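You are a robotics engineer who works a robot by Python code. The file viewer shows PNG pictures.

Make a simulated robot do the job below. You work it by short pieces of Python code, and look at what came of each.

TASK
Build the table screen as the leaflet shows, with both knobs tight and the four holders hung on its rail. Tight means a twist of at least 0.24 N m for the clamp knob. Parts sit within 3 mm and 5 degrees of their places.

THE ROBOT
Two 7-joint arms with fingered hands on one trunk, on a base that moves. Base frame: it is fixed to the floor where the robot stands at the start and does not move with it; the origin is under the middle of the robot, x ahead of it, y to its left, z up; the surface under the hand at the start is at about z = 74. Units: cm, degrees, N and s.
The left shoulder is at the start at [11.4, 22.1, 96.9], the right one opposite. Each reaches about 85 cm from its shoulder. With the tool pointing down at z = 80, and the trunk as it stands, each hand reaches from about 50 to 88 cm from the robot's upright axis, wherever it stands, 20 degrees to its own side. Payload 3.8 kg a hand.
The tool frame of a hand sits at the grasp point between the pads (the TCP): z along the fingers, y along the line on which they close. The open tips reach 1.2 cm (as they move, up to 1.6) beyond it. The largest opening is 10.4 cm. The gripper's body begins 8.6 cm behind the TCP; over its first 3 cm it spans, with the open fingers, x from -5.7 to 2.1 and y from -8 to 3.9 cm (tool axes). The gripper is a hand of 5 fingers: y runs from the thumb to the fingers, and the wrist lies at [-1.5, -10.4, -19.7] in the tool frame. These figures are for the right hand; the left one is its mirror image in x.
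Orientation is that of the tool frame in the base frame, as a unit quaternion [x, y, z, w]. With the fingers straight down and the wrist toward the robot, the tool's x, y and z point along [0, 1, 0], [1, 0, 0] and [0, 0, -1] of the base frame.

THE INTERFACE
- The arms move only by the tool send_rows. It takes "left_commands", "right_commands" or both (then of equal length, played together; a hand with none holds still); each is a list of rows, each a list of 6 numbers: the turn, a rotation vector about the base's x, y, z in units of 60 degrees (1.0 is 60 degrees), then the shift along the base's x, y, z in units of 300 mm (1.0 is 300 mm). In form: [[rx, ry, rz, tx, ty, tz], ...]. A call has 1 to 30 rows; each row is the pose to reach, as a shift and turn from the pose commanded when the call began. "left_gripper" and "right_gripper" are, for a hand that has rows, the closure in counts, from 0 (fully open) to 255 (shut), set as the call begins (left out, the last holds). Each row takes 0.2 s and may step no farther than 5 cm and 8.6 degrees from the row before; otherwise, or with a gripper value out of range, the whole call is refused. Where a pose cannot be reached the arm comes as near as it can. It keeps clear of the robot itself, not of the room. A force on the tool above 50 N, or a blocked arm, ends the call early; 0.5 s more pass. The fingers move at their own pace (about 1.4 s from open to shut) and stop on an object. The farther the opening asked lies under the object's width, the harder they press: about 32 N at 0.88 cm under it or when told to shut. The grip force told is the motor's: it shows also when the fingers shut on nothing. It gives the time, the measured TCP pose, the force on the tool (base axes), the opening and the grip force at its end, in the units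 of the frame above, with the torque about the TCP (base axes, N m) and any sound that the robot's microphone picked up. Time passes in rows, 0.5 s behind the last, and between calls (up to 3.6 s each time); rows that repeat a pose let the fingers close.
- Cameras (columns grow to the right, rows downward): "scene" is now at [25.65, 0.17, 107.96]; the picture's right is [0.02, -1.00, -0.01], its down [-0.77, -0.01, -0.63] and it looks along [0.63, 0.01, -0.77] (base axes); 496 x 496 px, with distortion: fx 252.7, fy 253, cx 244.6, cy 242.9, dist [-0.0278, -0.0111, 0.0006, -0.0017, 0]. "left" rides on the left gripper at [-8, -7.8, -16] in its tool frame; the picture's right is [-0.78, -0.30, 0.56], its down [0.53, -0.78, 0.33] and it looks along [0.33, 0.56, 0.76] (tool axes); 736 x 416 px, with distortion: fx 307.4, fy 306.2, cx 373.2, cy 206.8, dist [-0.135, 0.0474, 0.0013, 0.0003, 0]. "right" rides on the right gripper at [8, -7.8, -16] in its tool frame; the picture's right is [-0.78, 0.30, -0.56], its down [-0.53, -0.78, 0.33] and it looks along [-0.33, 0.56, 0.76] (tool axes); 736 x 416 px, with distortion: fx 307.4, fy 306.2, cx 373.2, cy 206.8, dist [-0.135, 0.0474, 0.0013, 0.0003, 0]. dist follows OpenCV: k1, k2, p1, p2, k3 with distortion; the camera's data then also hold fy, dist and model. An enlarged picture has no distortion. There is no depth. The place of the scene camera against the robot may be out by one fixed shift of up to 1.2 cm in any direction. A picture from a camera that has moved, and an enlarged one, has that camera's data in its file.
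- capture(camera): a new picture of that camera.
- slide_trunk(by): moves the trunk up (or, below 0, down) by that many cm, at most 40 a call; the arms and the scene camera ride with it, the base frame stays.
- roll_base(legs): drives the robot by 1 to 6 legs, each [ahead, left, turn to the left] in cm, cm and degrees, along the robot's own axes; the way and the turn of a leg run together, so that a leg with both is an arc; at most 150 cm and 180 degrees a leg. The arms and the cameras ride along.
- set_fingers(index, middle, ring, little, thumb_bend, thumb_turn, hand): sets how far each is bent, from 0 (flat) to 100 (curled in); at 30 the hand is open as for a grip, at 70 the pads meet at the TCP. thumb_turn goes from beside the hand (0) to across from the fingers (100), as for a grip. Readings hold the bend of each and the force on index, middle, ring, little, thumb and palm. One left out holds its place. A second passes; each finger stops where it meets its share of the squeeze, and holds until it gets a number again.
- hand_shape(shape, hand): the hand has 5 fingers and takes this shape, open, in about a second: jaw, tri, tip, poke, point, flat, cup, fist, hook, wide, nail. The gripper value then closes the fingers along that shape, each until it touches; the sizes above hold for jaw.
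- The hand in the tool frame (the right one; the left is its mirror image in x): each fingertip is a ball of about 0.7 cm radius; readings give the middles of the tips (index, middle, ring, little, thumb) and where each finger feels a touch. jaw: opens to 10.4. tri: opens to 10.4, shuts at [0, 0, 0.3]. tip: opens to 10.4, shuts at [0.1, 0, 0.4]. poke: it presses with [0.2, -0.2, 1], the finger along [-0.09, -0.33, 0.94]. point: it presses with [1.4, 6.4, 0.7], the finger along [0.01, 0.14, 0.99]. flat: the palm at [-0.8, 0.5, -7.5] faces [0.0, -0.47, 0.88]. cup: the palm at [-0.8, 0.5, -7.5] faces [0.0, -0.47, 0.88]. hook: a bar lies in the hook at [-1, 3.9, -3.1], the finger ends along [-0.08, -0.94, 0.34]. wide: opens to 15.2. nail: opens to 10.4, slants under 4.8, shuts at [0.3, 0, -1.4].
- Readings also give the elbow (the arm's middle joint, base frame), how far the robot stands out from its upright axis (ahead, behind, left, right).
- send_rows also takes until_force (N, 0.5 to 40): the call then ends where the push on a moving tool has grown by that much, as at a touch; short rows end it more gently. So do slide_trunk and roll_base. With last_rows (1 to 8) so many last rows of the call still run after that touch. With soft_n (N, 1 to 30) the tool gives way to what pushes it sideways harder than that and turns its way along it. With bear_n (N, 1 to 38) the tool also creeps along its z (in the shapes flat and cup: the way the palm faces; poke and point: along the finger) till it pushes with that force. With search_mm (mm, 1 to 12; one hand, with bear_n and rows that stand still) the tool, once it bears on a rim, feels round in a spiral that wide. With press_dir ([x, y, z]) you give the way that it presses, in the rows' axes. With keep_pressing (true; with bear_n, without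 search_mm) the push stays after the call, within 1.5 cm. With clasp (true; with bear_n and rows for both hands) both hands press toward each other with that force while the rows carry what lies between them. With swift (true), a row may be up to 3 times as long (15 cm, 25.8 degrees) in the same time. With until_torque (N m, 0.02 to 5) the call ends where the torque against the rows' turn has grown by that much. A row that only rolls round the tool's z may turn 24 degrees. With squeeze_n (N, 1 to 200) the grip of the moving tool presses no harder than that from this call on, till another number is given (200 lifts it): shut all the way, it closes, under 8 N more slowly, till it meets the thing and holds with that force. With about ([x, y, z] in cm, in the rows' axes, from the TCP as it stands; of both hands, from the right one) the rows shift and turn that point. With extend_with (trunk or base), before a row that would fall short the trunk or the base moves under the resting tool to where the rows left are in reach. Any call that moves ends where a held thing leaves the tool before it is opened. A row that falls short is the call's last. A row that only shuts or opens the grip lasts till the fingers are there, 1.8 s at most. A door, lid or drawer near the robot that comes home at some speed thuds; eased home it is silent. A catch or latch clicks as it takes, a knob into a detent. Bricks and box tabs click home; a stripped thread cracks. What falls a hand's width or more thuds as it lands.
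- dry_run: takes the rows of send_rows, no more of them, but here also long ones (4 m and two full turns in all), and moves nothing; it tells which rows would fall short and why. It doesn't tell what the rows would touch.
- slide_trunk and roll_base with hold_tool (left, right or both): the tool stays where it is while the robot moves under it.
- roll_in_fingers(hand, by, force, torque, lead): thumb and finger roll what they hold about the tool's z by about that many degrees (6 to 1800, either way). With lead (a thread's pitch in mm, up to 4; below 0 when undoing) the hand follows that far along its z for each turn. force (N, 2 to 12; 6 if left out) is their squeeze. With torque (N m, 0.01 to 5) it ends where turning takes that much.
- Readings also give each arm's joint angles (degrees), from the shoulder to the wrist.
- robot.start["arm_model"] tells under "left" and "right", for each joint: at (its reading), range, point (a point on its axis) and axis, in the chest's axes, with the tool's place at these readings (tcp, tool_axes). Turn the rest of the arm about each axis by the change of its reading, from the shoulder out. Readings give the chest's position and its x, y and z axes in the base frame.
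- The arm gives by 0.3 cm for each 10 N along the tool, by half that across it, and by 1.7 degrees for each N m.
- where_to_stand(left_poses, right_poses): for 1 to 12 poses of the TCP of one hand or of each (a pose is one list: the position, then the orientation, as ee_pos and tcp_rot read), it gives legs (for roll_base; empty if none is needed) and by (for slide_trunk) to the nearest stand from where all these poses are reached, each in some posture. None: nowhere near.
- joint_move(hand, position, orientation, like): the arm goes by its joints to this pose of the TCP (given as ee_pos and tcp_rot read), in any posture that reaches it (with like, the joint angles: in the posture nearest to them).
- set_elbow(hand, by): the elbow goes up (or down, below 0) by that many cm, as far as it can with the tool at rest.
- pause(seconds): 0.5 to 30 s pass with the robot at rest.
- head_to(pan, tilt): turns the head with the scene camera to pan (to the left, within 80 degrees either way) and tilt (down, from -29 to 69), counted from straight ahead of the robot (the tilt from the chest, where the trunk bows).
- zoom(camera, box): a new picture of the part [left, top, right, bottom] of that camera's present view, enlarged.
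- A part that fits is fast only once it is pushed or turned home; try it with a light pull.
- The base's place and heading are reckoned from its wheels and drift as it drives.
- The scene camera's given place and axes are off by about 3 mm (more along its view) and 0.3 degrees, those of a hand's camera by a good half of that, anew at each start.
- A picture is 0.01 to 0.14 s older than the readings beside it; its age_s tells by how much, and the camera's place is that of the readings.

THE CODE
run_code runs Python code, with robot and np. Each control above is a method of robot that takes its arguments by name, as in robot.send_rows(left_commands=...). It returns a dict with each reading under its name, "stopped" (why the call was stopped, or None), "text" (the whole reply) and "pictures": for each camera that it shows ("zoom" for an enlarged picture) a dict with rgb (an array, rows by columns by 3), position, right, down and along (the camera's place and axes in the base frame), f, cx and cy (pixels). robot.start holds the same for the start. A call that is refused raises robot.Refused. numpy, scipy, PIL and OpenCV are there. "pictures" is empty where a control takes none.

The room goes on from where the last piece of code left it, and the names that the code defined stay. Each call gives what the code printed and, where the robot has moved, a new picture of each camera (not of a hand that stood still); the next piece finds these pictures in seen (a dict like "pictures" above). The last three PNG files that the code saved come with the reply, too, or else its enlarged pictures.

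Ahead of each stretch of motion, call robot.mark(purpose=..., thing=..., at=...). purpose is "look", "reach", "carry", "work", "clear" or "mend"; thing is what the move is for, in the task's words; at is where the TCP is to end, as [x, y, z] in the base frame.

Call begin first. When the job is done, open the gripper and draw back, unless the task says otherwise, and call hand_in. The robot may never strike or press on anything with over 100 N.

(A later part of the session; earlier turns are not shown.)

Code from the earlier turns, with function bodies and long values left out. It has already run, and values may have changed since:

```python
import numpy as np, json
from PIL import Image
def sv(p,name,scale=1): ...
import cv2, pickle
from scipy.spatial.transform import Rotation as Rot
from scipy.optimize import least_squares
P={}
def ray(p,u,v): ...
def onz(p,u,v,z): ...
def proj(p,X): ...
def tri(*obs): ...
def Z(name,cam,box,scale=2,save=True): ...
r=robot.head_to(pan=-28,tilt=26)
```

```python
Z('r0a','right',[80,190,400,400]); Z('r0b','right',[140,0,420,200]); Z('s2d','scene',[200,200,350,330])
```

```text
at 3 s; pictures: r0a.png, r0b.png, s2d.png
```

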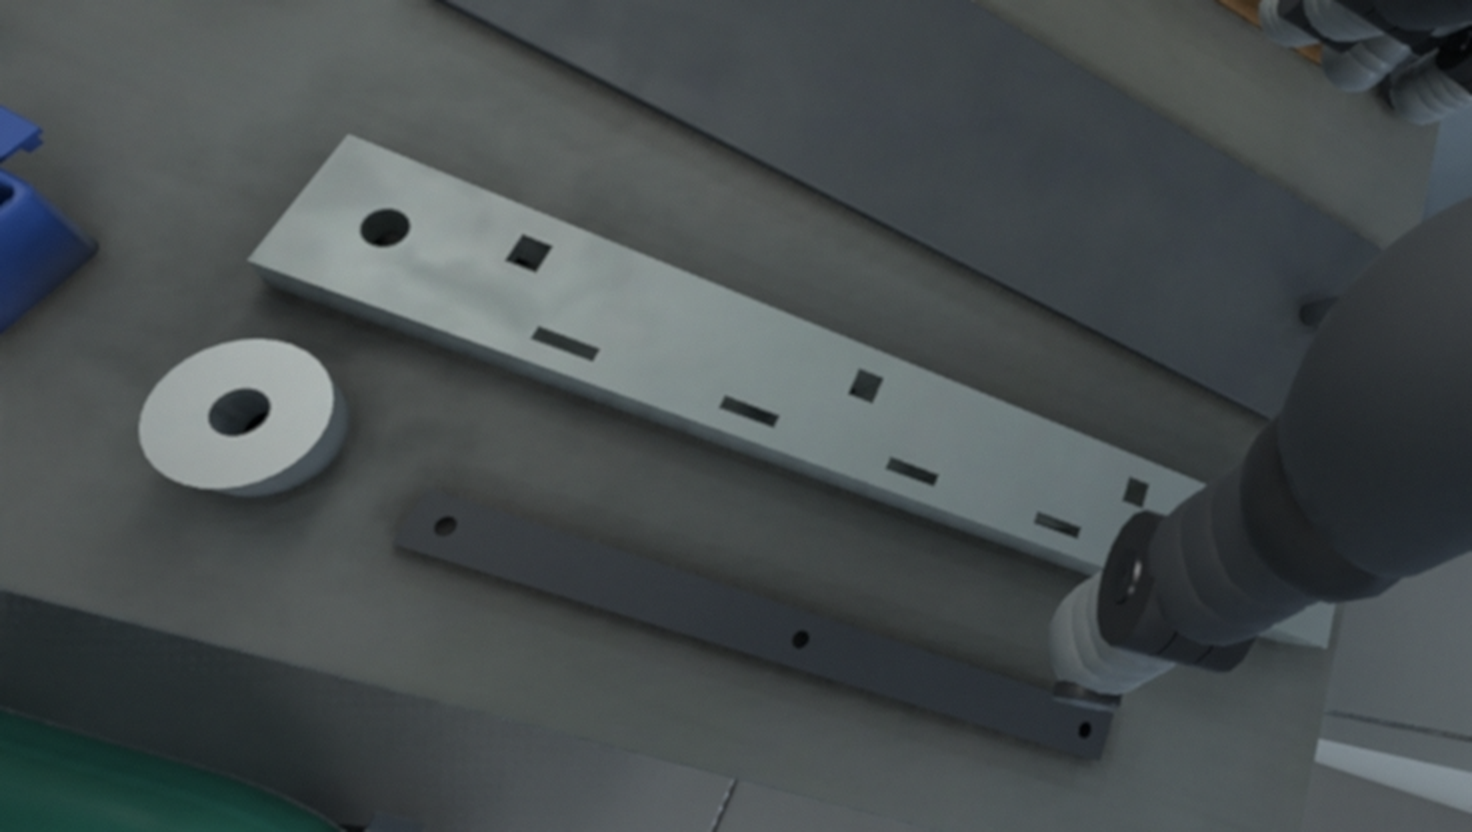

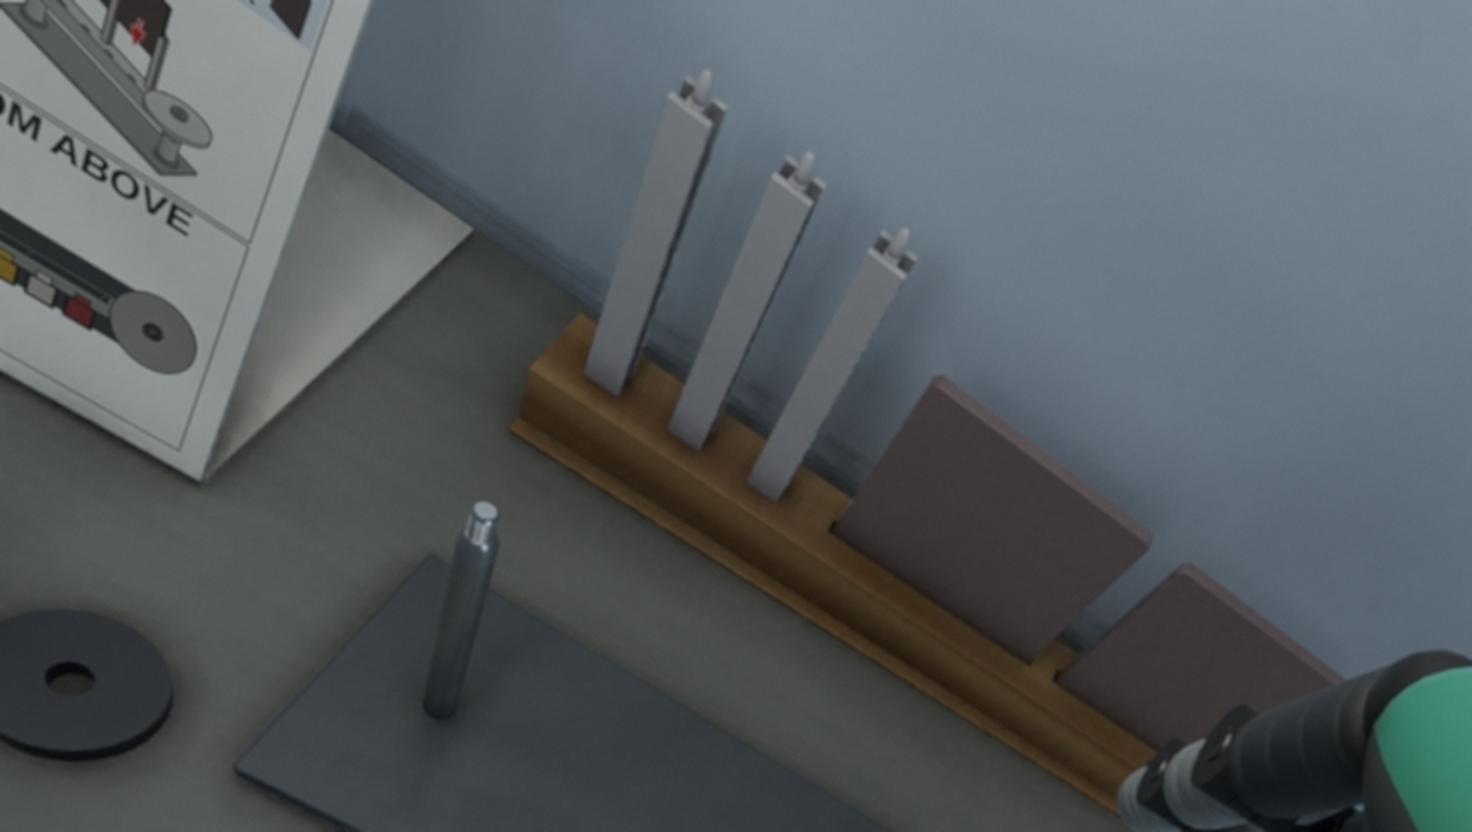

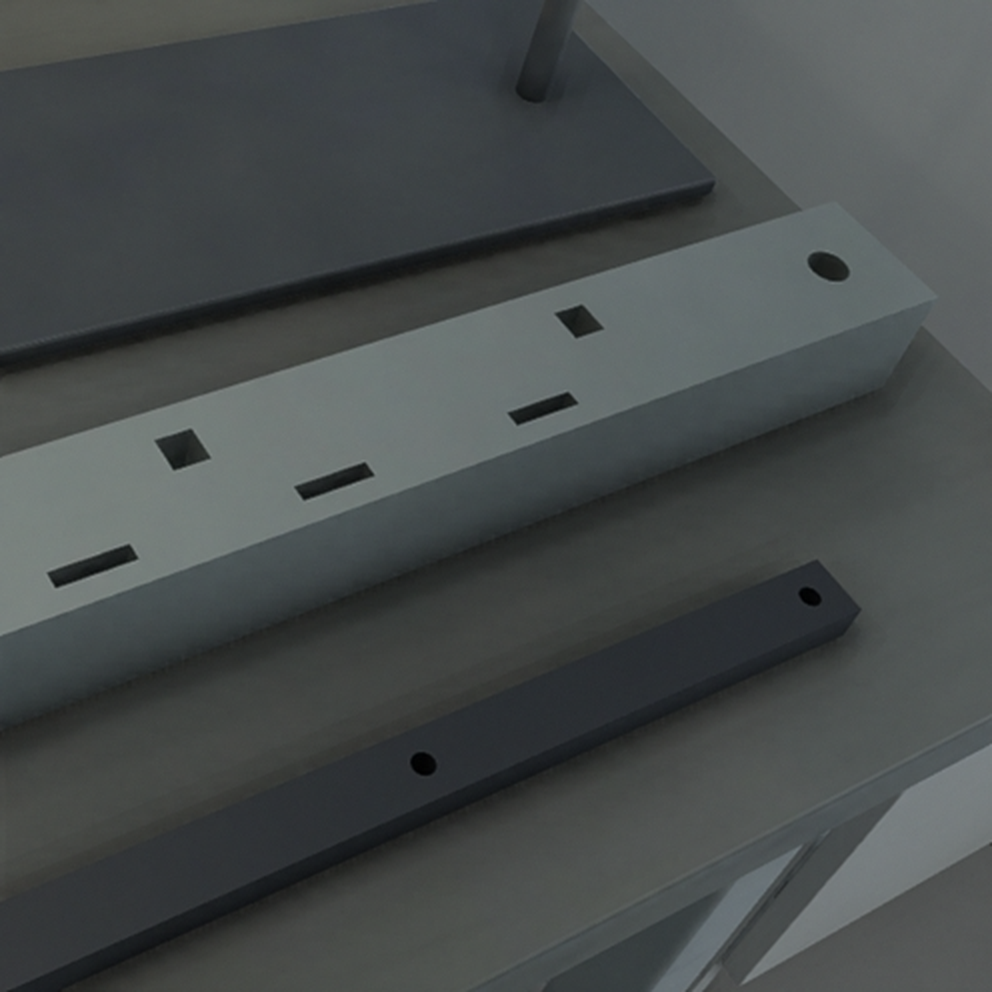

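```python
Z('l0b','left',[410,0,690,190]); Z('l0c','left',[560,90,736,290]); Z('r0c','right',[0,80,230,330])
```

```text
at 3 s; pictures: l0b.png, l0c.png, r0c.png
```

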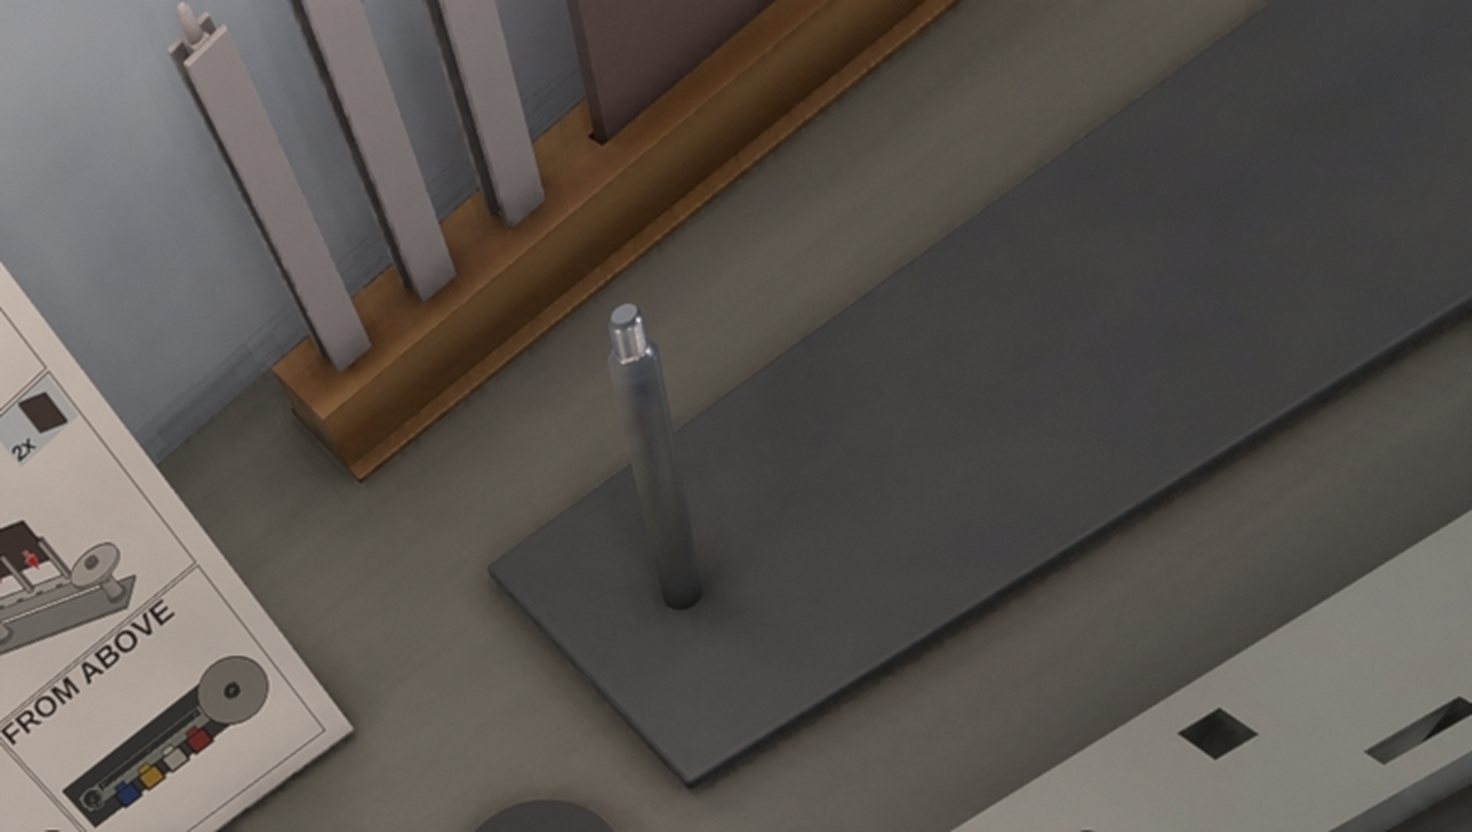

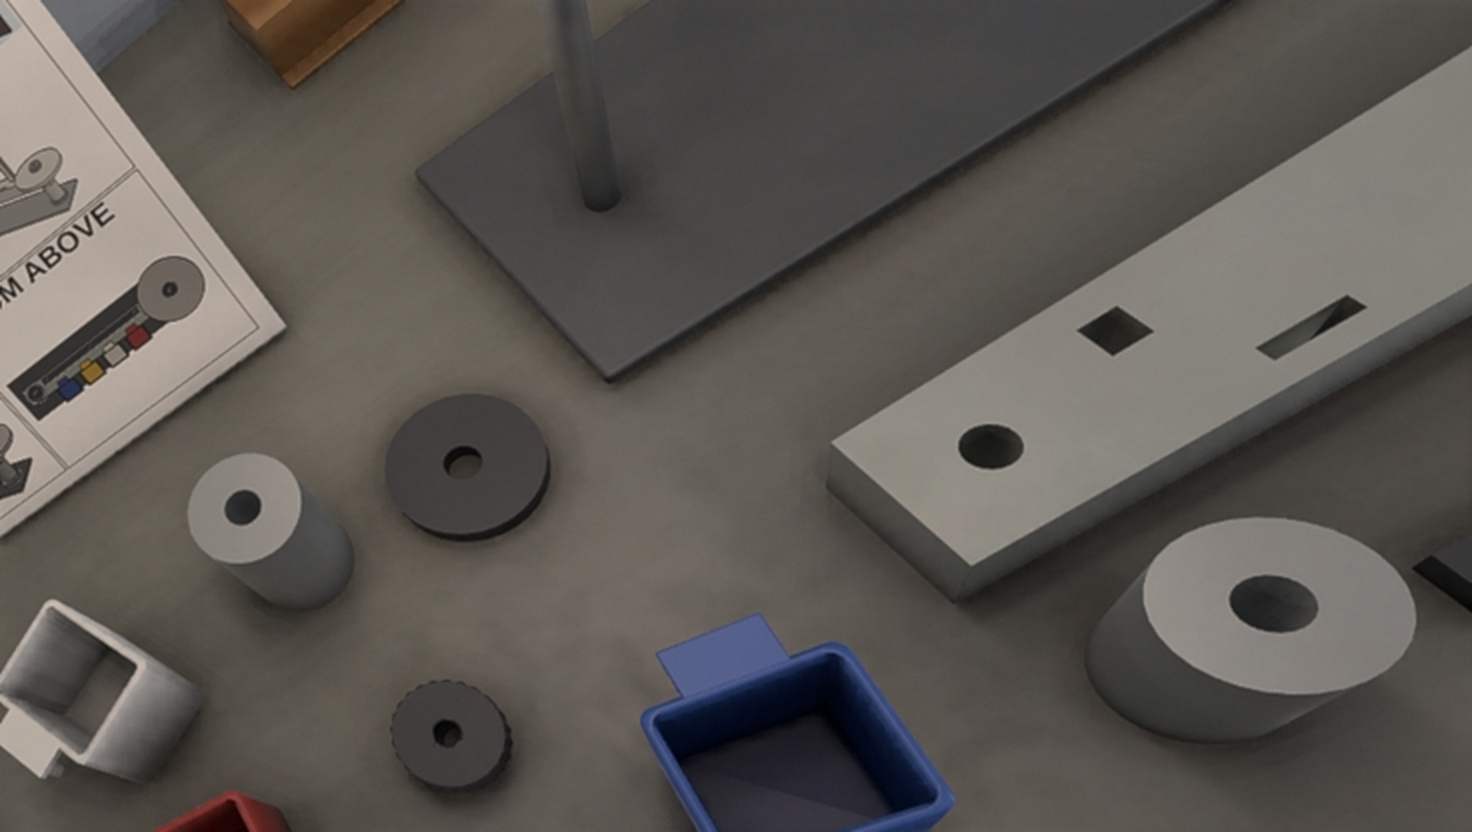

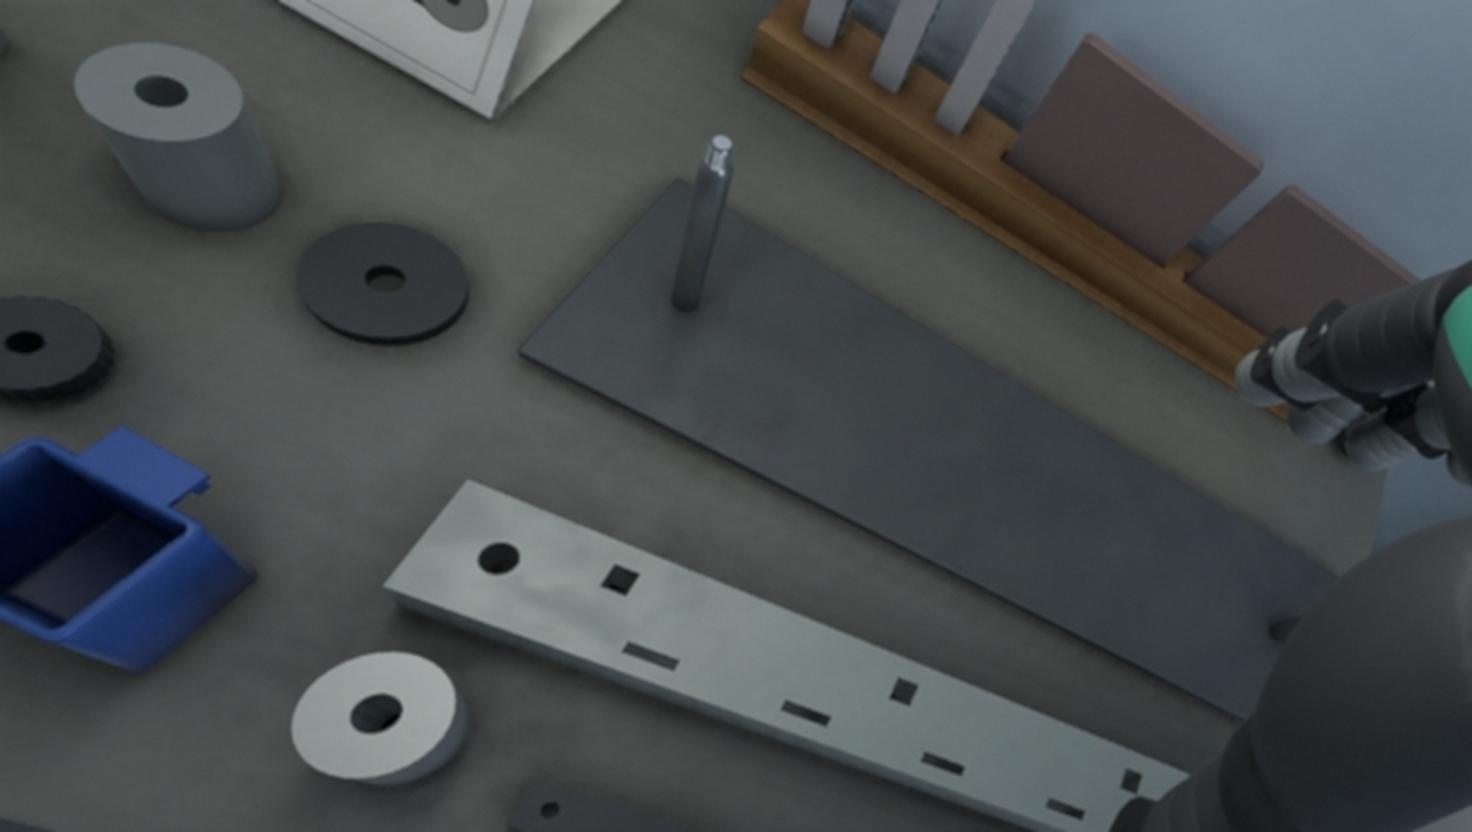

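```python
OBS={
'railH1':[('s2c',244.5,488),('r0a',385,227.5),('l0c',991,446),('r0c',499,558),('s1c',470,462)],
'railSq1':[('s2c',428.5,392),('r0a',529.5,253),('l0c',1115,330),('l0b',1218,733),('r0c',620,580)],
'railSq2':[('s2c',918,234),('r0a',866,385),('s2d',182.5,449.5),('s2b',278,951)],
'railSq3':[('s2d',579,321),('r0a',1135.5,491.5),('s2b',625,839)],
'railBL':[('s2c',92,444),('r0a',350,134),('l0c',832,443),('r0c',469,480)],
'railFL':[('s2c',133,628),('r0a',249,261),('l0c',971,566),('r0c',385,586)],
'slot1':[('s2c',572.5,433),('r0a',565,343),('l0c',1311,327)],
'slot2':[('s2c',834,341.5),('r0a',749,411),('s2d',92.5,566)],
'slot3':[('s2d',334.5,481.5),('r0a',912,471)],
'slot4':[('s2d',543,408.5),('r0a',1057.5,524.5)],
'bar1':[('s2c',660,731.5),('r0a',445,526)],
'bar2':[('s2d',423.5,763.5),('r0a',800,639)],
'bar3':[('s2d',810,596.5),('r0a',1085,730)],
'spB':[('s2c',311,692),('r0a',239.5,411.5),('l0c',1274,604),('r0c',376,713)],
'spA':[('s1b',367.5,102.5),('l0a',631.5,139.5),('l0c',242.5,507),('r0c',161,91)],
'waA':[('s1b',605,304),('l0a',810.5,103),('l0c',463,463),('r0c',385,278),('r0b',70,678)],
'knA':[('s1b',319.5,458.5),('l0a',798,323),('l0c',447.5,733.5),('r0c',24,342)],
'sw':[('s1b',178,777.5),('l0a',929,549)],
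'stud1':[('s2a',341,570),('r0b',485,512),('l0b',625,315),('r0c',722,144)],
'post1':[('s2a',117,90),('r0b',706,73),('l0b',184,6)],
'post2':[('s2a',292,98),('r0b',808,154)],
'post3':[('s2a',452,105),('r0b',904,231)],
'blueT1':[('s1b',574,476),('l0a',968,259),('l0c',656,653),('r0c',123,427)],
'blueT2':[('s1b',708,528),('l0a',1051,227),('l0c',760,614),('r0c',209,475)],
'rackFL':[('s2a',233,663),('l0b',324,417),('r0b',529,369)],
'leaf':[('l0b',353,730),('l0c',286,326),('r0b',201,479),('r0c',491,116),('s1b',586,88)],
}
CAL={'s':np.zeros(9),'l':np.zeros(6),'r':np.zeros(6)}
def cam(name,cal=None):
    cal=cal or CAL
    p=dict(P[name]); c=cal[name[0]]
    R=np.array([p['right'],p['down'],p['along']]).T
    U,_,Vt=np.linalg.svd(R); R=U@Vt
    pos=np.array(p['position'],float)+R@c[:3]
    if name[0]=='s': pos=pos+c[6:9]
    R=R@Rot.from_rotvec(np.radians(c[3:6])).as_matrix()
    p['position']=pos; p['right'],p['down'],p['along']=R.T
    return p
def BA(OBS,extra=None,verbose=True):
    names=list(OBS)
    X0=np.array([tri(*[(cam(n),u,v) for n,u,v in OBS[k]])[0] for k in names])
    def unpack(x): return {'s':x[:9],'l':x[9:15],'r':x[15:21]},x[21:].reshape(-1,3)
    sig=np.array([.25,.25,.4,.3,.3,.3,.6,.6,.6]+[.15,.15,.2,.17,.17,.17]*2)
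    pn=sorted({n for k in names for n,_,_ in OBS[k]})
    def res(x):
        cal,X=unpack(x); C={n:cam(n,cal) for n in pn}; r=[x[:21]/sig]
        for k,Xk in zip(names,X):
            for n,u,v in OBS[k]: r.append((proj(C[n],Xk)[0]-[u,v])/1.5)
        if extra: r.append(extra(dict(zip(names,X)),cal))
        return np.concatenate(r)
    s=least_squares(res,np.r_[CAL['s'],CAL['l'],CAL['r'],X0.ravel()],loss='soft_l1')
    cal,X=unpack(s.x)
    if verbose:
        print(cal, np.sqrt(np.mean(s.fun[21:]**2))*1.5)
        for k,Xk in zip(names,X): print(k,Xk,[round(float(np.linalg.norm(proj(cam(n,cal),Xk)[0]-[u,v])),1) for n,u,v in OBS[k]])
    return cal,dict(zip(names,X))
def ex(X,cal):
    z=np.array([X[k][2] for k in ['railH1','railSq1','railSq2','railSq3','railBL','railFL','slot1','slot2','slot3','slot4']])
    zb=np.array([X[k][2] for k in ['bar1','bar2','bar3']]); zp=np.array([X[k][2] for k in ['post1','post2','post3']])
    return np.r_[(z-z.mean())/.02,(zb-zb.mean())/.02,(zp-zp.mean())/.03,(X['spA'][2]-X['spB'][2])/.02,(X['blueT1'][2]-X['blueT2'][2])/.02]
CAL,X=BA(OBS,ex)
```

```text
{'s': array([ 0.004,  0.014,  0.137,  0.065, -0.141, -0.05 ,  0.325, -0.746,
       -0.447]), 'l': array([ 0.008,  0.018,  0.02 , -0.052, -0.09 ,  0.111]), 'r': array([ 0.004, -0.02 , -0.083, -0.156,  0.008, -0.071])} 0.4146634429394338
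railH1 [45.57  -3.244 78.358] [0.1, 0.3, 0.7, 0.5, 0.6]
railSq1 [46.764 -7.13  78.358] [0.4, 0.1, 0.6, 0.6, 0.7]
railSq2 [ 47.699 -19.462  78.357] [0.4, 0.3, 0.3, 0.7]
railSq3 [ 48.637 -31.795  78.359] [0.0, 0.7, 0.7]
railBL [47.645 -0.628 78.355] [0.4, 1.1, 1.2, 0.4]
railFL [43.13  -0.976 78.354] [0.3, 1.1, 1.6, 0.8]
slot1 [44.68 -9.76 78.36] [0.0, 0.9, 0.7]
slot2 [ 45.161 -16.155  78.358] [0.3, 0.2, 0.3]
slot3 [ 45.641 -22.575  78.358] [0.1, 0.1]
slot4 [ 46.129 -28.996  78.357] [0.1, 0.1]
bar1 [38.62  -9.917 75.668] [0.2, 0.2]
bar2 [ 39.311 -22.243  75.668] [0.1, 0.1]
bar3 [ 40.002 -34.574  75.667] [0.4, 0.6]
spB [39.33  -3.922 80.962] [0.3, 0.3, 0.1, 0.6]
spA [54.233 14.202 80.962] [0.4, 0.3, 0.2, 0.4]
waA [53.992  7.489 75.409] [0.1, 0.4, 0.7, 0.5, 0.3]
knA [45.752 12.76  76.265] [0.2, 0.6, 0.5, 0.2]
sw [37.003 13.041 75.627] [0.3, 0.5]
stud1 [60.034 -1.558 89.233] [0.9, 0.6, 0.3, 0.5]
post1 [76.65   1.728 94.239] [0.2, 0.4, 0.5]
post2 [76.915 -2.188 94.238] [0.4, 0.6]
post3 [77.145 -6.137 94.241] [0.2, 0.2]
blueT1 [43.881  6.631 81.766] [0.2, 0.3, 0.5, 0.3]
blueT2 [43.642  4.12  81.766] [1.0, 1.1, 1.0, 0.7]
rackFL [74.43   4.019 78.278] [0.4, 1.6, 0.9]
leaf [63.343  9.91  74.812] [1.1, 0.6, 0.9, 1.8, 0.4]
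at 3 s; pictures: none, as the robot has not moved
```

```python
def pz(n,u,v,z): return onz(cam(n),u,v,z)
def T(*o): return tri(*[(cam(n),u,v) for n,u,v in o])
def vz(n,u,v,xy):
    o,d=ray(cam(n),u,v); t=((np.array(xy[:2])-o[:2])@d[:2])/(d[:2]@d[:2]); Xx=o+t*d
    return Xx, np.linalg.norm(Xx[:2]-xy[:2])
zr=78.358
H2=pz('s2d',828.5,266.5,zr); print('railH2',H2,pz('s2b',842.5,792,zr), np.linalg.norm(H2-X['railH1']))
BR=pz('s2d',835,202,zr); FR=pz('s2d',937,296,zr); print(BR,FR)
print('rail bottom',vz('s2d',884,387,FR),vz('l0c',958,601,X['railFL']),vz('l0c',828,485,X['railBL']))
print('rail hole w',np.linalg.norm(pz('s2c',210,492,zr)-pz('s2c',279,484,zr)))
print('sq', [pz('s2c',*q,zr) for q in [(399,381),(446,367),(458,401),(411,417)]])
print('slot', [pz('s2c',*q,zr) for q in [(524,441),(615,410),(621,426),(529,457)]])
print('plate FL',T(('l0b',691,778),('r0b',238,768),('s1b',825,363)))
print('plate BL',T(('l0b',491,568),('r0b',433,555),('s1b',858,76),('s2a',322,890)))
print('stud1 bottom',vz('l0b',682,595,X['stud1']),vz('r0b',440,706,X['stud1']),vz('s2c',119,124,X['stud1']))
print('stud1 shoulder',vz('s2a',361,626,X['stud1']))
print('stud2 top',pz('s2b',696,311,89.233))
for z in [75.1,75.2,75.3,75.4]: print('stud2 bot',pz('s2b',583,638,z),pz('s2d',532,91,z), pz('s2b',741,717,z), pz('s2b',582,548,z))
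print('waB',pz('s1a',459.5,600,75.41)); print('knB',pz('s2b',431.5,403.5,76.265))
def dia(n,a,b,z): return np.linalg.norm(pz(n,*a,z)-pz(n,*b,z))
print('wa d',dia('s1b',(503,300),(712,318),75.41),'hole',dia('s1b',(580,302),(630,306),75.41))
print('sp d',dia('s1b',(295,104),(442,105),80.96),'hole',dia('s1b',(343,102),(392,103),80.96))
print('kn d',dia('s1b',(251,461),(390,461),76.265),'hole',dia('s1b',(302,458),(337,459),76.265))
print('sw d',dia('s1b',(91,778),(268,784),75.63),'hole',dia('s1b',(149,777),(207,778),75.63))
print('stud d',dia('s2a',(326,571),(356,569),89.23), dia('s2a',(335,630),(388,623),87.9))
print('disc s0', P['s0']['rgb'].shape)
print('red',T(('s1a',745,414),('l0a',545,414)),T(('s1a',877,452),('l0a',630,374)),T(('s1a',652,545),('l0a',592,527)),T(('s1a',798,598),('l0a',681,482)))
print('redtab',T(('s1a',677,428),('l0a',528,451)),T(('s1a',626,497),('l0a',553,511)))
print('white',T(('s1a',777,188),('l0a',430,290)),T(('s1a',917,170),('l0a',477,217)),T(('s1a',934,281),('l0a',552,264)),T(('s1a',781,300),('l0a',501,346)))
print('whitetab',T(('s1a',731,217),('l0a',428,326)),T(('s1a',731,278),('l0a',469,359)))
print('yellow',T(('s1a',185,393),('l0a',283,676)),T(('s1a',92,515),('l0a',322,783)),T(('s1a',290,410),('l0a',341,631)))
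print('yellowtab',T(('s1a',308,445),('l0a',374,639)),T(('s1a',264,517),('l0a',399,695)))
print('blue',T(('s1b',495,507),('l0a',958,309)),T(('s1b',750,612),('l0a',1118,252)),T(('s1b',690,806),('l0a',1208,381)),T(('s1b',418,668),('l0a',1035,448)))
print('panel1',T(('s2a',622,276),('r0b',936,384)),T(('s2a',948,277),('r0b',1143,546)),T(('s2a',665,589),('r0b',834,530)),T(('s2a',955,560),('r0b',1030,660)))
print('post1 front',T(('s2a',103,151),('r0b',669,98),('l0b',187,66)),T(('s2a',172,151),('r0b',710,125),('l0b',228,29)),T(('s2a',289,632),('r0b',585,374),('l0b',341,372)))
```

```text
railH2 [ 48.413 -40.753  78.358] [ 48.415 -40.744  78.358] 37.61641342864021
[ 50.809 -43.009  78.358] [ 46.376 -43.35   78.358]
rail bottom (array([ 46.298, -43.393,  74.449]), np.float64(0.08874377873752241)) (array([43.086, -1.007, 74.768]), np.float64(0.05339798003505236)) (array([47.633, -0.644, 74.682]), np.float64(0.019668602915018957))
rail hole w 1.2965240639544215
sq [array([47.25 , -6.599, 78.358]), array([47.302, -7.615, 78.358]), array([46.313, -7.664, 78.358]), array([46.222, -6.653, 78.358])]
slot [array([44.824, -8.741, 78.358]), array([ 44.964, -10.787,  78.358]), array([ 44.51 , -10.794,  78.358]), array([44.39 , -8.743, 78.358])]
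plate FL (array([54.151,  2.051, 75.156]), [0.09, 0.05, 0.09])
plate BL (array([65.782,  2.484, 75.229]), [0.07, 0.07, 0.06, 0.06])
stud1 bottom (array([60.06 , -1.499, 75.448]), np.float64(0.06419172640467173)) (array([60.04 , -1.572, 75.483]), np.float64(0.015430782179088854)) (array([60.032, -1.539, 75.481]), np.float64(0.019214888963050427))
stud1 shoulder (array([60.034, -1.556, 87.76 ]), np.float64(0.001412594150103855))
stud2 top [ 61.026 -38.93   89.233]
stud2 bot [ 61.734 -39.509  75.1  ] [ 61.695 -39.51   75.1  ] [ 55.731 -43.24   75.1  ] [ 67.462 -43.052  75.1  ]
stud2 bot [ 61.624 -39.407  75.2  ] [ 61.585 -39.408  75.2  ] [ 55.639 -43.127  75.2  ] [ 67.335 -42.939  75.2  ]
stud2 bot [ 61.514 -39.305  75.3  ] [ 61.476 -39.306  75.3  ] [ 55.547 -43.014  75.3  ] [ 67.208 -42.827  75.3  ]
stud2 bot [ 61.404 -39.203  75.4  ] [ 61.366 -39.204  75.4  ] [ 55.455 -42.9    75.4  ] [ 67.081 -42.714  75.4  ]
waB [40.113 29.483 75.41 ]
knB [ 78.123 -40.812  76.265]
wa d 5.287607816606754 hole 1.2699194202130912
sp d 3.9119911442342814 hole 1.306687313202781
kn d 3.4819530589051295 hole 0.8767848986156865
sw d 3.9619056978908125 hole 1.3012621338402492
stud d 0.5934305764530241 1.0928314276032245
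disc s0 (496, 496, 3)
red (array([46.539, 23.348, 78.622]), [0.04, 0.04]) (array([46.206, 19.135, 79.25 ]), [0.02, 0.02]) (array([41.749, 23.231, 78.997]), [0.04, 0.04]) (array([41.912, 19.264, 78.757]), [0.04, 0.04])
redtab (array([45.461, 24.756, 78.66 ]), [0.03, 0.03]) (array([42.861, 24.645, 78.888]), [0.05, 0.05])
white (array([53.386, 25.66 , 80.273]), [0.04, 0.04]) (array([55.344, 22.12 , 80.235]), [0.0, 0.0]) (array([51.704, 19.98 , 79.809]), [0.03, 0.03]) (array([49.564, 23.56 , 79.957]), [0.01, 0.01])
whitetab (array([51.967, 26.453, 80.138]), [0.05, 0.05]) (array([49.63 , 25.09 , 80.257]), [0.05, 0.05])
yellow (array([41.61 , 40.508, 78.027]), [0.0, 0.0]) (array([37.138, 39.944, 77.757]), [0.04, 0.04]) (array([42.324, 36.751, 77.977]), [0.03, 0.03])
yellowtab (array([41.437, 35.114, 78.076]), [0.0, 0.0]) (array([39.102, 34.887, 77.709]), [0.0, 0.0])
blue (array([42.639,  7.82 , 81.688]), [0.05, 0.05]) (array([42.138,  3.185, 81.818]), [0.0, 0.0]) (array([38.145,  3.557, 81.762]), [0.03, 0.03]) (array([38.225,  8.245, 82.581]), [0.09, 0.09])
panel1 (array([77.025, -9.987, 89.644]), [0.0, 0.0]) (array([ 77.242, -20.866,  89.716]), [0.0, 0.0]) (array([77.458, -9.794, 78.054]), [0.01, 0.01]) (array([ 78.321, -21.444,  77.933]), [0.02, 0.02])
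post1 front (array([76.165,  2.461, 92.892]), [0.02, 0.07, 0.05]) (array([76.231,  0.942, 92.951]), [0.01, 0.04, 0.05]) (array([75.999,  2.425, 78.284]), [0.03, 0.02, 0.03])
at 3 s; pictures: none, as the robot has not moved
```

```python
AM=robot.start['arm_model']
def fk(hand,q,chest_p,chest_R,pts=False):
    m=AM[hand]; Tm=np.eye(4); out=[]
    for i in range(7):
        a=np.array(m['axis'][i]); a=a/np.linalg.norm(a); p=np.array(m['point'][i])
        out.append(chest_p+chest_R@(Tm[:3,:3]@p+Tm[:3,3]))
        R=Rot.from_rotvec(a*np.radians(q[i]-m['at'][i])).as_matrix()
        A=np.eye(4); A[:3,:3]=R; A[:3,3]=p-R@p; Tm=Tm@A
    pos=chest_p+chest_R@(Tm[:3,:3]@np.array(m['tcp'])+Tm[:3,3]); R=chest_R@Tm[:3,:3]@np.array(m['tool_axes']).T
    return (pos,R,out) if pts else (pos,R)
S=dict(robot.start)
def chest(S): return np.array(S['chest position']),np.array(S['chest axes']).T
print(fk('left',S['left_joint angles'],*chest(S),True))
R0=np.array([[0,1,0],[1,0,0],[0,0,-1.]]).T
def ori(yaw=0,roll=0,pitch=0):
    # yaw about base z; roll about tool y ; pitch about tool x
    return Rot.from_euler('z',yaw,degrees=True).as_matrix()@R0@Rot.from_euler('y',roll,degrees=True).as_matrix()@Rot.from_euler('x',pitch,degrees=True).as_matrix()
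def ik(hand,pos,R,cp,cR,q0=None,w=0.002):
    m=AM[hand]; lo,hi=np.array(m['range']).T; q0=np.clip(np.array(q0 if q0 is not None else m['at'],float),lo+.01,hi-.01)
    def res(q):
        p,Rr=fk(hand,q,cp,cR)
        return np.r_[p-pos,np.degrees(Rot.from_matrix(Rr@R.T).as_rotvec())*.3,w*(q-q0)]
    s=least_squares(res,q0,bounds=(lo,hi),max_nfev=60)
    return s.x,np.linalg.norm(s.fun[:3]),np.linalg.norm(s.fun[3:6])/.3
# disc rim fit
rim=[(219,270),(240,215),(300,152),(400,100),(500,82),(580,97),(625,135),(638,180),(620,235),(560,300),(470,350),(370,373),(290,365),(235,328)]
for z in [75.6,76.2,76.8,77.4]:
    pts=np.array([pz('s1a',u,v,z)[:2] for u,v in rim]); A=np.c_[2*pts,np.ones(len(pts))]; c=np.linalg.lstsq(A,(pts**2).sum(1),rcond=None)[0]
    print(z,c[:2],2*np.sqrt(c[2]+c[0]**2+c[1]**2),pz('s1a',427,213,z))
    cc=c[:2]; rr=np.sqrt(c[2]+c[0]**2+c[1]**2)
    print('   l0a',[round(float(np.linalg.norm(pz('l0a',u,v,z)[:2]-cc)-rr),2) for u,v in [(170,525),(195,575),(250,606),(300,598),(340,345),(372,410)]])
print('table corner',pz('s2b',415,354,74.5),pz('s2',382,281,74.5),pz('s2',0,461,74.5))
print('cabinet',[pz('s2b',748,220,z) for z in (80,85,90)])
```

```text
(array([ 43.645,  16.998, 101.467]), array([[-0.   ,  1.   ,  0.001],
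       [ 1.   ,  0.   ,  0.001],
       [ 0.001,  0.001, -1.   ]]), [array([11.328, 15.2  , 96.958]), array([11.328, 22.1  , 96.958]), array([16.42 , 29.199, 97.585]), array([ 29.779,  44.507, 101.313]), array([ 32.395,  36.953, 108.728]), array([ 33.193,  18.478, 121.194]), array([ 36.497,  18.483, 116.798])])
75.6 [52.884 40.782] 15.391231113120377 [52.898 40.809 75.6  ]
   l0a [-0.37, -0.11, 0.12, 0.35, -0.27, 0.05]
76.2 [52.39  40.138] 15.115516455097048 [52.403 40.165 76.2  ]
   l0a [-0.2, -0.08, -0.02, 0.11, -0.31, -0.15]
76.8 [51.896 39.494] 14.839801797074582 [51.909 39.52  76.8  ]
   l0a [-0.02, -0.03, -0.15, -0.12, -0.35, -0.34]
77.4 [51.402 38.85 ] 14.564087139051061 [51.415 38.876 77.4  ]
   l0a [0.17, 0.03, -0.26, -0.35, -0.37, -0.52]
table corner [ 85.862 -44.309  74.5  ] [ 36.325 -47.229  74.5  ] [33.58  10.191 74.5  ]
cabinet [array([ 88.214, -65.769,  80.   ]), array([ 77.089, -55.14 ,  85.   ]), array([ 65.964, -44.511,  90.   ])]
at 3 s; pictures: none, as the robot has not moved
```

```python
cp,cR=chest(S)
def Q(R): return [float(v) for v in Rot.from_matrix(R).as_quat()]
def pose(p,R): return [float(v) for v in p]+Q(R)
for hand,pts in [('left',[(54,7.5,75.5),(40.1,29.5,75.5),(54.2,14.2,80),(37,13,75.5),(45.7,12.8,75.8),(52.5,40,76),(60,-1.5,90),(60,-1.5,77),(61.4,-39.2,90),(76.6,1.7,90)]),
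                 ('right',[(54,7.5,75.5),(39.3,-3.9,80),(47,-22,77),(78.1,-40.8,75.8),(76.6,1.7,90),(76.6,1.7,97),(77.5,-16,88),(39.3,-22.2,75.5),(61.4,-39.2,77),(61.4,-39.2,91),(60,-1.5,91),(62,-20,104),(62,-20,114)])]:
    for p in pts:
        out=[]
        for yaw in [-60,-30,0,30,60]:
            q,e,ea=ik(hand,np.array(p),ori(yaw),cp,cR)
            out.append('%4.1f/%2.0f'%(e,ea))
        r=robot.where_to_stand(**{hand+'_poses':[pose(p,ori(0))]})
        print(hand,p,out,r.get('legs'),r.get('by'))
print(r['text'])
```

```text
left (54, 7.5, 75.5) [' 0.0/ 0', ' 0.0/ 0', ' 0.0/ 0', ' 0.0/ 0', ' 0.0/ 0'] [] 0.0
left (40.1, 29.5, 75.5) [' 0.0/ 0', ' 0.1/ 0', ' 1.8/ 8', ' 2.3/ 9', ' 1.0/ 4'] [] 10.0
left (54.2, 14.2, 80) [' 0.0/ 0', ' 0.0/ 0', ' 0.0/ 0', ' 0.0/ 0', ' 0.0/ 0'] [] 0.0
left (37, 13, 75.5) [' 1.2/ 5', ' 2.9/12', ' 3.1/13', ' 1.7/ 7', ' 0.0/ 0'] [] 10.0
left (45.7, 12.8, 75.8) [' 0.0/ 0', ' 0.0/ 0', ' 0.0/ 0', ' 0.0/ 0', ' 0.0/ 0'] [] 0.0
left (52.5, 40, 76) [' 0.0/ 0', ' 0.0/ 0', ' 0.0/ 0', ' 0.0/ 0', ' 0.0/ 0'] [] 0.0
left (60, -1.5, 90) [' 0.0/ 0', ' 0.0/ 0', ' 0.0/ 0', ' 0.0/ 0', ' 0.0/ 0'] [] 0.0
left (60, -1.5, 77) [' 0.0/ 0', ' 0.0/ 0', ' 0.0/ 0', ' 0.0/ 0', ' 0.0/ 0'] [] 0.0
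left (61.4, -39.2, 90) [' 4.9/17', ' 5.3/18', ' 6.6/24', ' 8.4/33', '10.2/41'] [[7.5, -30.0, 0.0]] 0.0
left (76.6, 1.7, 90) [' 0.5/ 2', ' 0.0/ 0', ' 0.0/ 0', ' 0.0/ 0', ' 1.6/ 7'] [[7.5, -7.5, 0.0]] 0.0
right (54, 7.5, 75.5) [' 0.0/ 0', ' 0.0/ 0', ' 0.0/ 0', ' 0.0/ 0', ' 0.0/ 0'] [] 0.0
right (39.3, -3.9, 80) [' 0.0/ 0', ' 0.0/ 0', ' 0.2/ 1', ' 0.8/ 3', ' 0.0/ 0'] [] 10.0
right (47, -22, 77) [' 0.0/ 0', ' 0.0/ 0', ' 0.0/ 0', ' 0.0/ 0', ' 0.0/ 0'] [] 0.0
right (78.1, -40.8, 75.8) [' 0.0/ 0', ' 0.0/ 0', ' 0.0/ 0', ' 0.6/ 2', ' 2.5/11'] [[15.0, 0.0, 0.0]] 0.0
right (76.6, 1.7, 90) [' 2.2/ 9', ' 0.4/ 2', ' 0.0/ 0', ' 0.0/ 0', ' 0.7/ 3'] [[15.0, 0.0, 0.0]] 0.0
right (76.6, 1.7, 97) [' 2.8/12', ' 1.1/ 5', ' 0.1/ 0', ' 0.2/ 1', ' 1.4/ 6'] [[15.0, 0.0, 0.0]] 0.0
right (77.5, -16, 88) [' 0.0/ 0', ' 0.0/ 0', ' 0.0/ 0', ' 0.0/ 0', ' 0.4/ 2'] [[7.5, 0.0, 0.0]] 0.0
right (39.3, -22.2, 75.5) [' 0.7/ 3', ' 2.5/11', ' 2.9/12', ' 1.6/ 7', ' 0.0/ 0'] [] 10.0
right (61.4, -39.2, 77) [' 0.0/ 0', ' 0.0/ 0', ' 0.0/ 0', ' 0.0/ 0', ' 0.0/ 0'] [] 0.0
right (61.4, -39.2, 91) [' 0.0/ 0', ' 0.0/ 0', ' 0.0/ 0', ' 0.0/ 0', ' 0.0/ 0'] [] 0.0
right (60, -1.5, 91) [' 0.0/ 0', ' 0.0/ 0', ' 0.0/ 0', ' 0.0/ 0', ' 0.0/ 0'] [] 0.0
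right (62, -20, 104) [' 0.0/ 0', ' 0.0/ 0', ' 0.0/ 0', ' 0.0/ 0', ' 0.0/ 0'] [] 0.0
right (62, -20, 114) [' 0.0/ 0', ' 0.0/ 0', ' 0.0/ 0', ' 0.0/ 0', ' 0.0/ 0'] [[7.5, 0.0, 0.0]] 0.0
legs: [[7.5, 0.0, 0.0]]
by: 0.0
at 3 s; pictures: scene
```

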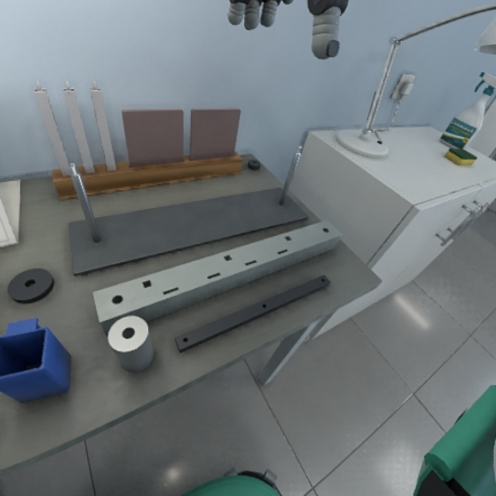

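```python
from scipy.spatial.transform import Slerp
from scipy.interpolate import CubicSpline, PchipInterpolator
def upd(r):
    for k,v in r.items():
        if k not in('pictures','text'): S[k]=v
    return r
def cur(h): return np.array(S[h+'_ee_pos'],float),Rot.from_quat(S[h+'_tcp_rot']).as_matrix()
def O(h,yaw=0,lean=0,pitch=0):
    # lean>0: the hand leans to its little-finger side ; pitch>0: fingers point forward
    s=1 if h=='right' else -1
    return ori(yaw,s*lean,-pitch)
print(O('right',0,25)[:,2],O('left',0,25)[:,2],O('right',0,0,20)[:,2])
def path(h,wps,start=None,step=3.2,astep=6.5,n=None,ease=True):
    p0,Rs=start or cur(h)
    ps=[p0]; Rl=[Rs]
    for w in wps:
        ps.append(np.array(w[0],float)); Rl.append(w[1] if len(w)>1 and w[1] is not None else Rl[-1])
    ps=np.array(ps); RR=Rot.from_matrix(np.array(Rl))
    d=[max(np.linalg.norm(ps[i+1]-ps[i])/step,np.degrees((RR[i+1]*RR[i].inv()).magnitude())/astep,1e-3) for i in range(len(ps)-1)]
    t=np.r_[0,np.cumsum(d)]; L=t[-1]
    f=PchipInterpolator(t,ps) if len(ps)>2 else (lambda s:ps[0]+np.outer(s/L,ps[1]-ps[0]))
    sl=Slerp(t,RR)
    N=n or max(2,int(np.ceil(L))+(2 if ease else 0))
    while True:
        v=np.ones(N)
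        if ease and N>=4: v[0]=.45; v[1]=.85; v[-2]=.75; v[-1]=.35
        s=np.clip(np.cumsum(v)/v.sum()*L,0,L)
        pp=f(s); rr=sl(s)
        dp=np.linalg.norm(np.diff(np.vstack([p0,pp]),axis=0),axis=1).max()
        if dp<4.8 or n: break
        N+=1
    return [(pp[i],rr[i].as_matrix()) for i in range(N)]
def rows(h,pl,start=None):
    p0,Rs=start or cur(h)
    return [[float(v) for v in np.r_[np.degrees(Rot.from_matrix(R@Rs.T).as_rotvec())/60,(p-p0)/30]] for p,R in pl]
def brief(r,hs=('left','right')):
    print('t',r.get('time_s'),'stopped:',r.get('stopped'))
    for h in hs:
        print(' ',h,r.get(h+'_ee_pos'),'F',r.get(h+'_wrist_force'),'M',r.get(h+'_moment'),'gap',r.get(h+'_finger_gap'),'gf',r.get(h+'_gripper_force'),'ff',r.get(h+'_finger forces'))
    known=('time_s','left_','right_','trunk travel','robot x','stands out','chest ','head pan')
    for l in r['text'].split('\n'):
        if not l.startswith(known) or 'touch' in l or 'mean' in l: print('   >',l)
def go(left=None,right=None,lg=None,rg=None,step=3.2,astep=6.5,dry=False,hold=0,ease=True,quiet=False,**kw):
    W={h:w for h,w in (('left',left),('right',right)) if w}
    pls={h:path(h,w,step=step,astep=astep,ease=ease) for h,w in W.items()}
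    N=max(len(p) for p in pls.values())
    pls={h:(p if len(p)==N else path(h,W[h],step=step,astep=astep,n=N,ease=ease)) for h,p in pls.items()}
    for h in pls: pls[h]=pls[h]+[pls[h][-1]]*hold
    N+=hold
    if dry:
        idx=np.unique(np.linspace(0,N-1,min(N,30)).round().astype(int))
        r=robot.dry_run(**{h+'_commands':rows(h,[p[i] for i in idx]) for h,p in pls.items()}); print(N,r['text']); return pls
    st={h:cur(h) for h in pls}
    nch=int(np.ceil(N/30)); cut=np.linspace(0,N,nch+1).round().astype(int)
    for a,b in zip(cut[:-1],cut[1:]):
        args={h+'_commands':rows(h,p[a:b],st[h]) for h,p in pls.items()}
        if a==0:
            if lg is not None: args['left_gripper']=int(lg)
            if rg is not None: args['right_gripper']=int(rg)
        r=upd(robot.send_rows(**args,**kw))
        st={h:p[b-1] for h,p in pls.items()}
        if r['stopped']: break
    if not quiet: brief(r,tuple(W))
    for h,p in pls.items():
        pc,Rc=cur(h); e=np.linalg.norm(pc-p[-1][0]); ea=np.degrees(Rot.from_matrix(Rc@p[-1][1].T).magnitude())
        if not quiet or e>.3 or ea>1.5: print('  err',h,pc-p[-1][0],round(ea,2),'q',S[h+'_joint angles'])
    return r
def rel(h,ds,g=None,rot=None,quiet=False,**kw):
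    a={h+'_commands':[[float(v) for v in np.r_[(np.array(rot[i])/60 if rot is not None else np.zeros(3)),np.array(d,float)/30]] for i,d in enumerate(ds)]}
    if g is not None: a[h+'_gripper']=int(g)
    r=upd(robot.send_rows(**a,**kw))
    if not quiet: brief(r,(h,))
    return r
for yaw in [-40,-20,0,20]:
    print('yaw',yaw)
    go(left=[((41,29,90),O('left',yaw,25)),((40.1,29.5,75.5),)],dry=True)
    go(left=[((60,-1.5,92),O('left',yaw,25)),((60,-1.5,76.5),)],dry=True)
    go(right=[((54,7.5,92),O('right',-yaw,25)),((54,7.5,75.5),)],dry=True)
    go(right=[((61.4,-39.2,92),O('right',-yaw,25)),((61.4,-39.2,76.5),)],dry=True)
```

```text
[ 0.     0.423 -0.906] [ 0.    -0.423 -0.906] [ 0.342  0.    -0.94 ]
yaw -40
14 every row is in reach
left fingertips at the last pose, as now bent (base frame): [[44.0, 25.3, 75.5], [45.0, 26.4, 74.7], [46.2, 27.6, 74.4], [47.4, 29.5, 75.5], [35.4, 33.3, 75.4]]
16 every row is in reach
left fingertips at the last pose, as now bent (base frame): [[63.9, -5.7, 76.5], [64.9, -4.6, 75.7], [66.1, -3.4, 75.4], [67.3, -1.5, 76.5], [55.3, 2.3, 76.4]]
17 every row is in reach
right fingertips at the last pose, as now bent (base frame): [[57.9, 11.8, 75.5], [59.0, 10.7, 74.7], [60.1, 9.4, 74.3], [61.3, 7.6, 75.4], [49.3, 3.8, 75.4]]
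17 every row is in reach
right fingertips at the last pose, as now bent (base frame): [[65.3, -34.9, 76.5], [66.4, -36.0, 75.7], [67.5, -37.3, 75.3], [68.7, -39.1, 76.4], [56.7, -42.9, 76.4]]
yaw -20
12 every row is in reach
left fingertips at the last pose, as now bent (base frame): [[45.2, 26.9, 75.5], [45.8, 28.3, 74.7], [46.5, 29.9, 74.4], [46.9, 32.0, 75.5], [34.4, 31.5, 75.4]]
16 every row is in reach
left fingertips at the last pose, as now bent (base frame): [[65.1, -4.1, 76.5], [65.7, -2.7, 75.7], [66.4, -1.1, 75.4], [66.8, 1.0, 76.5], [54.3, 0.5, 76.4]]
17 every row is in reach
right fingertips at the last pose, as now bent (base frame): [[59.1, 10.1, 75.5], [59.7, 8.8, 74.7], [60.3, 7.2, 74.3], [60.9, 5.1, 75.4], [48.3, 5.6, 75.4]]
17 every row is in reach
right fingertips at the last pose, as now bent (base frame): [[66.5, -36.6, 76.5], [67.1, -37.9, 75.7], [67.7, -39.5, 75.3], [68.3, -41.6, 76.4], [55.7, -41.1, 76.4]]
yaw 0
12 every row is in reach
left fingertips at the last pose, as now bent (base frame): [[45.8, 28.9, 75.5], [45.9, 30.4, 74.7], [46.0, 32.1, 74.4], [45.7, 34.2, 75.5], [34.1, 29.5, 75.4]]
16 every row is in reach
left fingertips at the last pose, as now bent (base frame): [[65.7, -2.1, 76.5], [65.8, -0.6, 75.7], [65.9, 1.1, 75.4], [65.6, 3.2, 76.5], [54.0, -1.5, 76.4]]
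17 every row is in reach
right fingertips at the last pose, as now bent (base frame): [[59.7, 8.2, 75.5], [59.8, 6.7, 74.7], [59.8, 5.0, 74.3], [59.6, 2.8, 75.4], [48.0, 7.6, 75.4]]
17 every row is in reach
right fingertips at the last pose, as now bent (base frame): [[67.1, -38.5, 76.5], [67.2, -40.0, 75.7], [67.2, -41.7, 75.3], [67.0, -43.9, 76.4], [55.4, -39.1, 76.4]]
yaw 20
12 left hand would fall short: row 6, 7, 8, 9, 10, 11, 12 (row 6: joint 4 at its end (1 is at the shoulder); short by 2.7 cm and 6.0 degrees; the last pose is in reach with the trunk moved by 10.0 cm; with extend_with the robot looks for a place from which the rows are in reach)
left fingertips at the last pose, as now bent (base frame): [[45.7, 30.9, 75.5], [45.2, 32.3, 74.7], [44.7, 34.0, 74.4], [43.7, 35.9, 75.5], [34.5, 27.5, 75.4]]
16 every row is in reach
left fingertips at the last pose, as now bent (base frame): [[65.6, -0.1, 76.5], [65.1, 1.3, 75.7], [64.6, 3.0, 75.4], [63.6, 4.9, 76.5], [54.4, -3.5, 76.4]]
17 every row is in reach
right fingertips at the last pose, as now bent (base frame): [[59.6, 6.2, 75.5], [59.2, 4.7, 74.7], [58.6, 3.1, 74.3], [57.7, 1.2, 75.4], [48.4, 9.6, 75.4]]
17 every row is in reach
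right fingertips at the last pose, as now bent (base frame): [[67.0, -40.5, 76.5], [66.6, -42.0, 75.7], [66.0, -43.6, 75.3], [65.1, -45.5, 76.4], [55.8, -37.1, 76.4]]
at 3 s; pictures: scene
```

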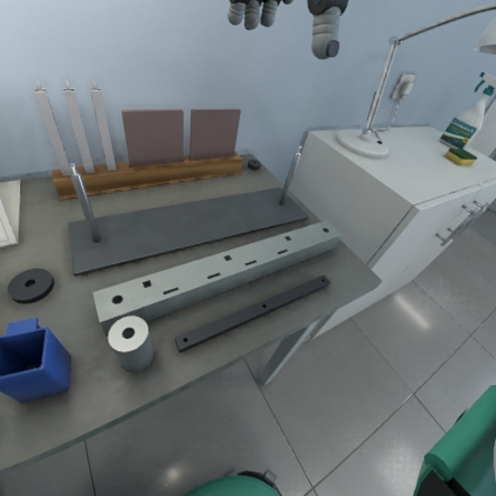

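```python
robot.mark(purpose='reach',thing='first dark washer',at=[40.1,29.5,75.6])
r=upd(robot.hand_shape(shape='tip',hand='left')); print(r['left_fingertips'],r['left_bend'],r['left_finger_gap'])
r=upd(robot.head_to(pan=30,tilt=30))
```

```text
[[0.01, 5.81, 0.27], [0.79, -0.29, -4.31], [2.47, -0.72, -5.19], [3.57, -0.89, -5.51], [-0.02, -5.9, 0.24]] [31.0, 90.0, 93.0, 92.0, 33.0, 97.0] 9.91
at 6 s; pictures: scene, left
```

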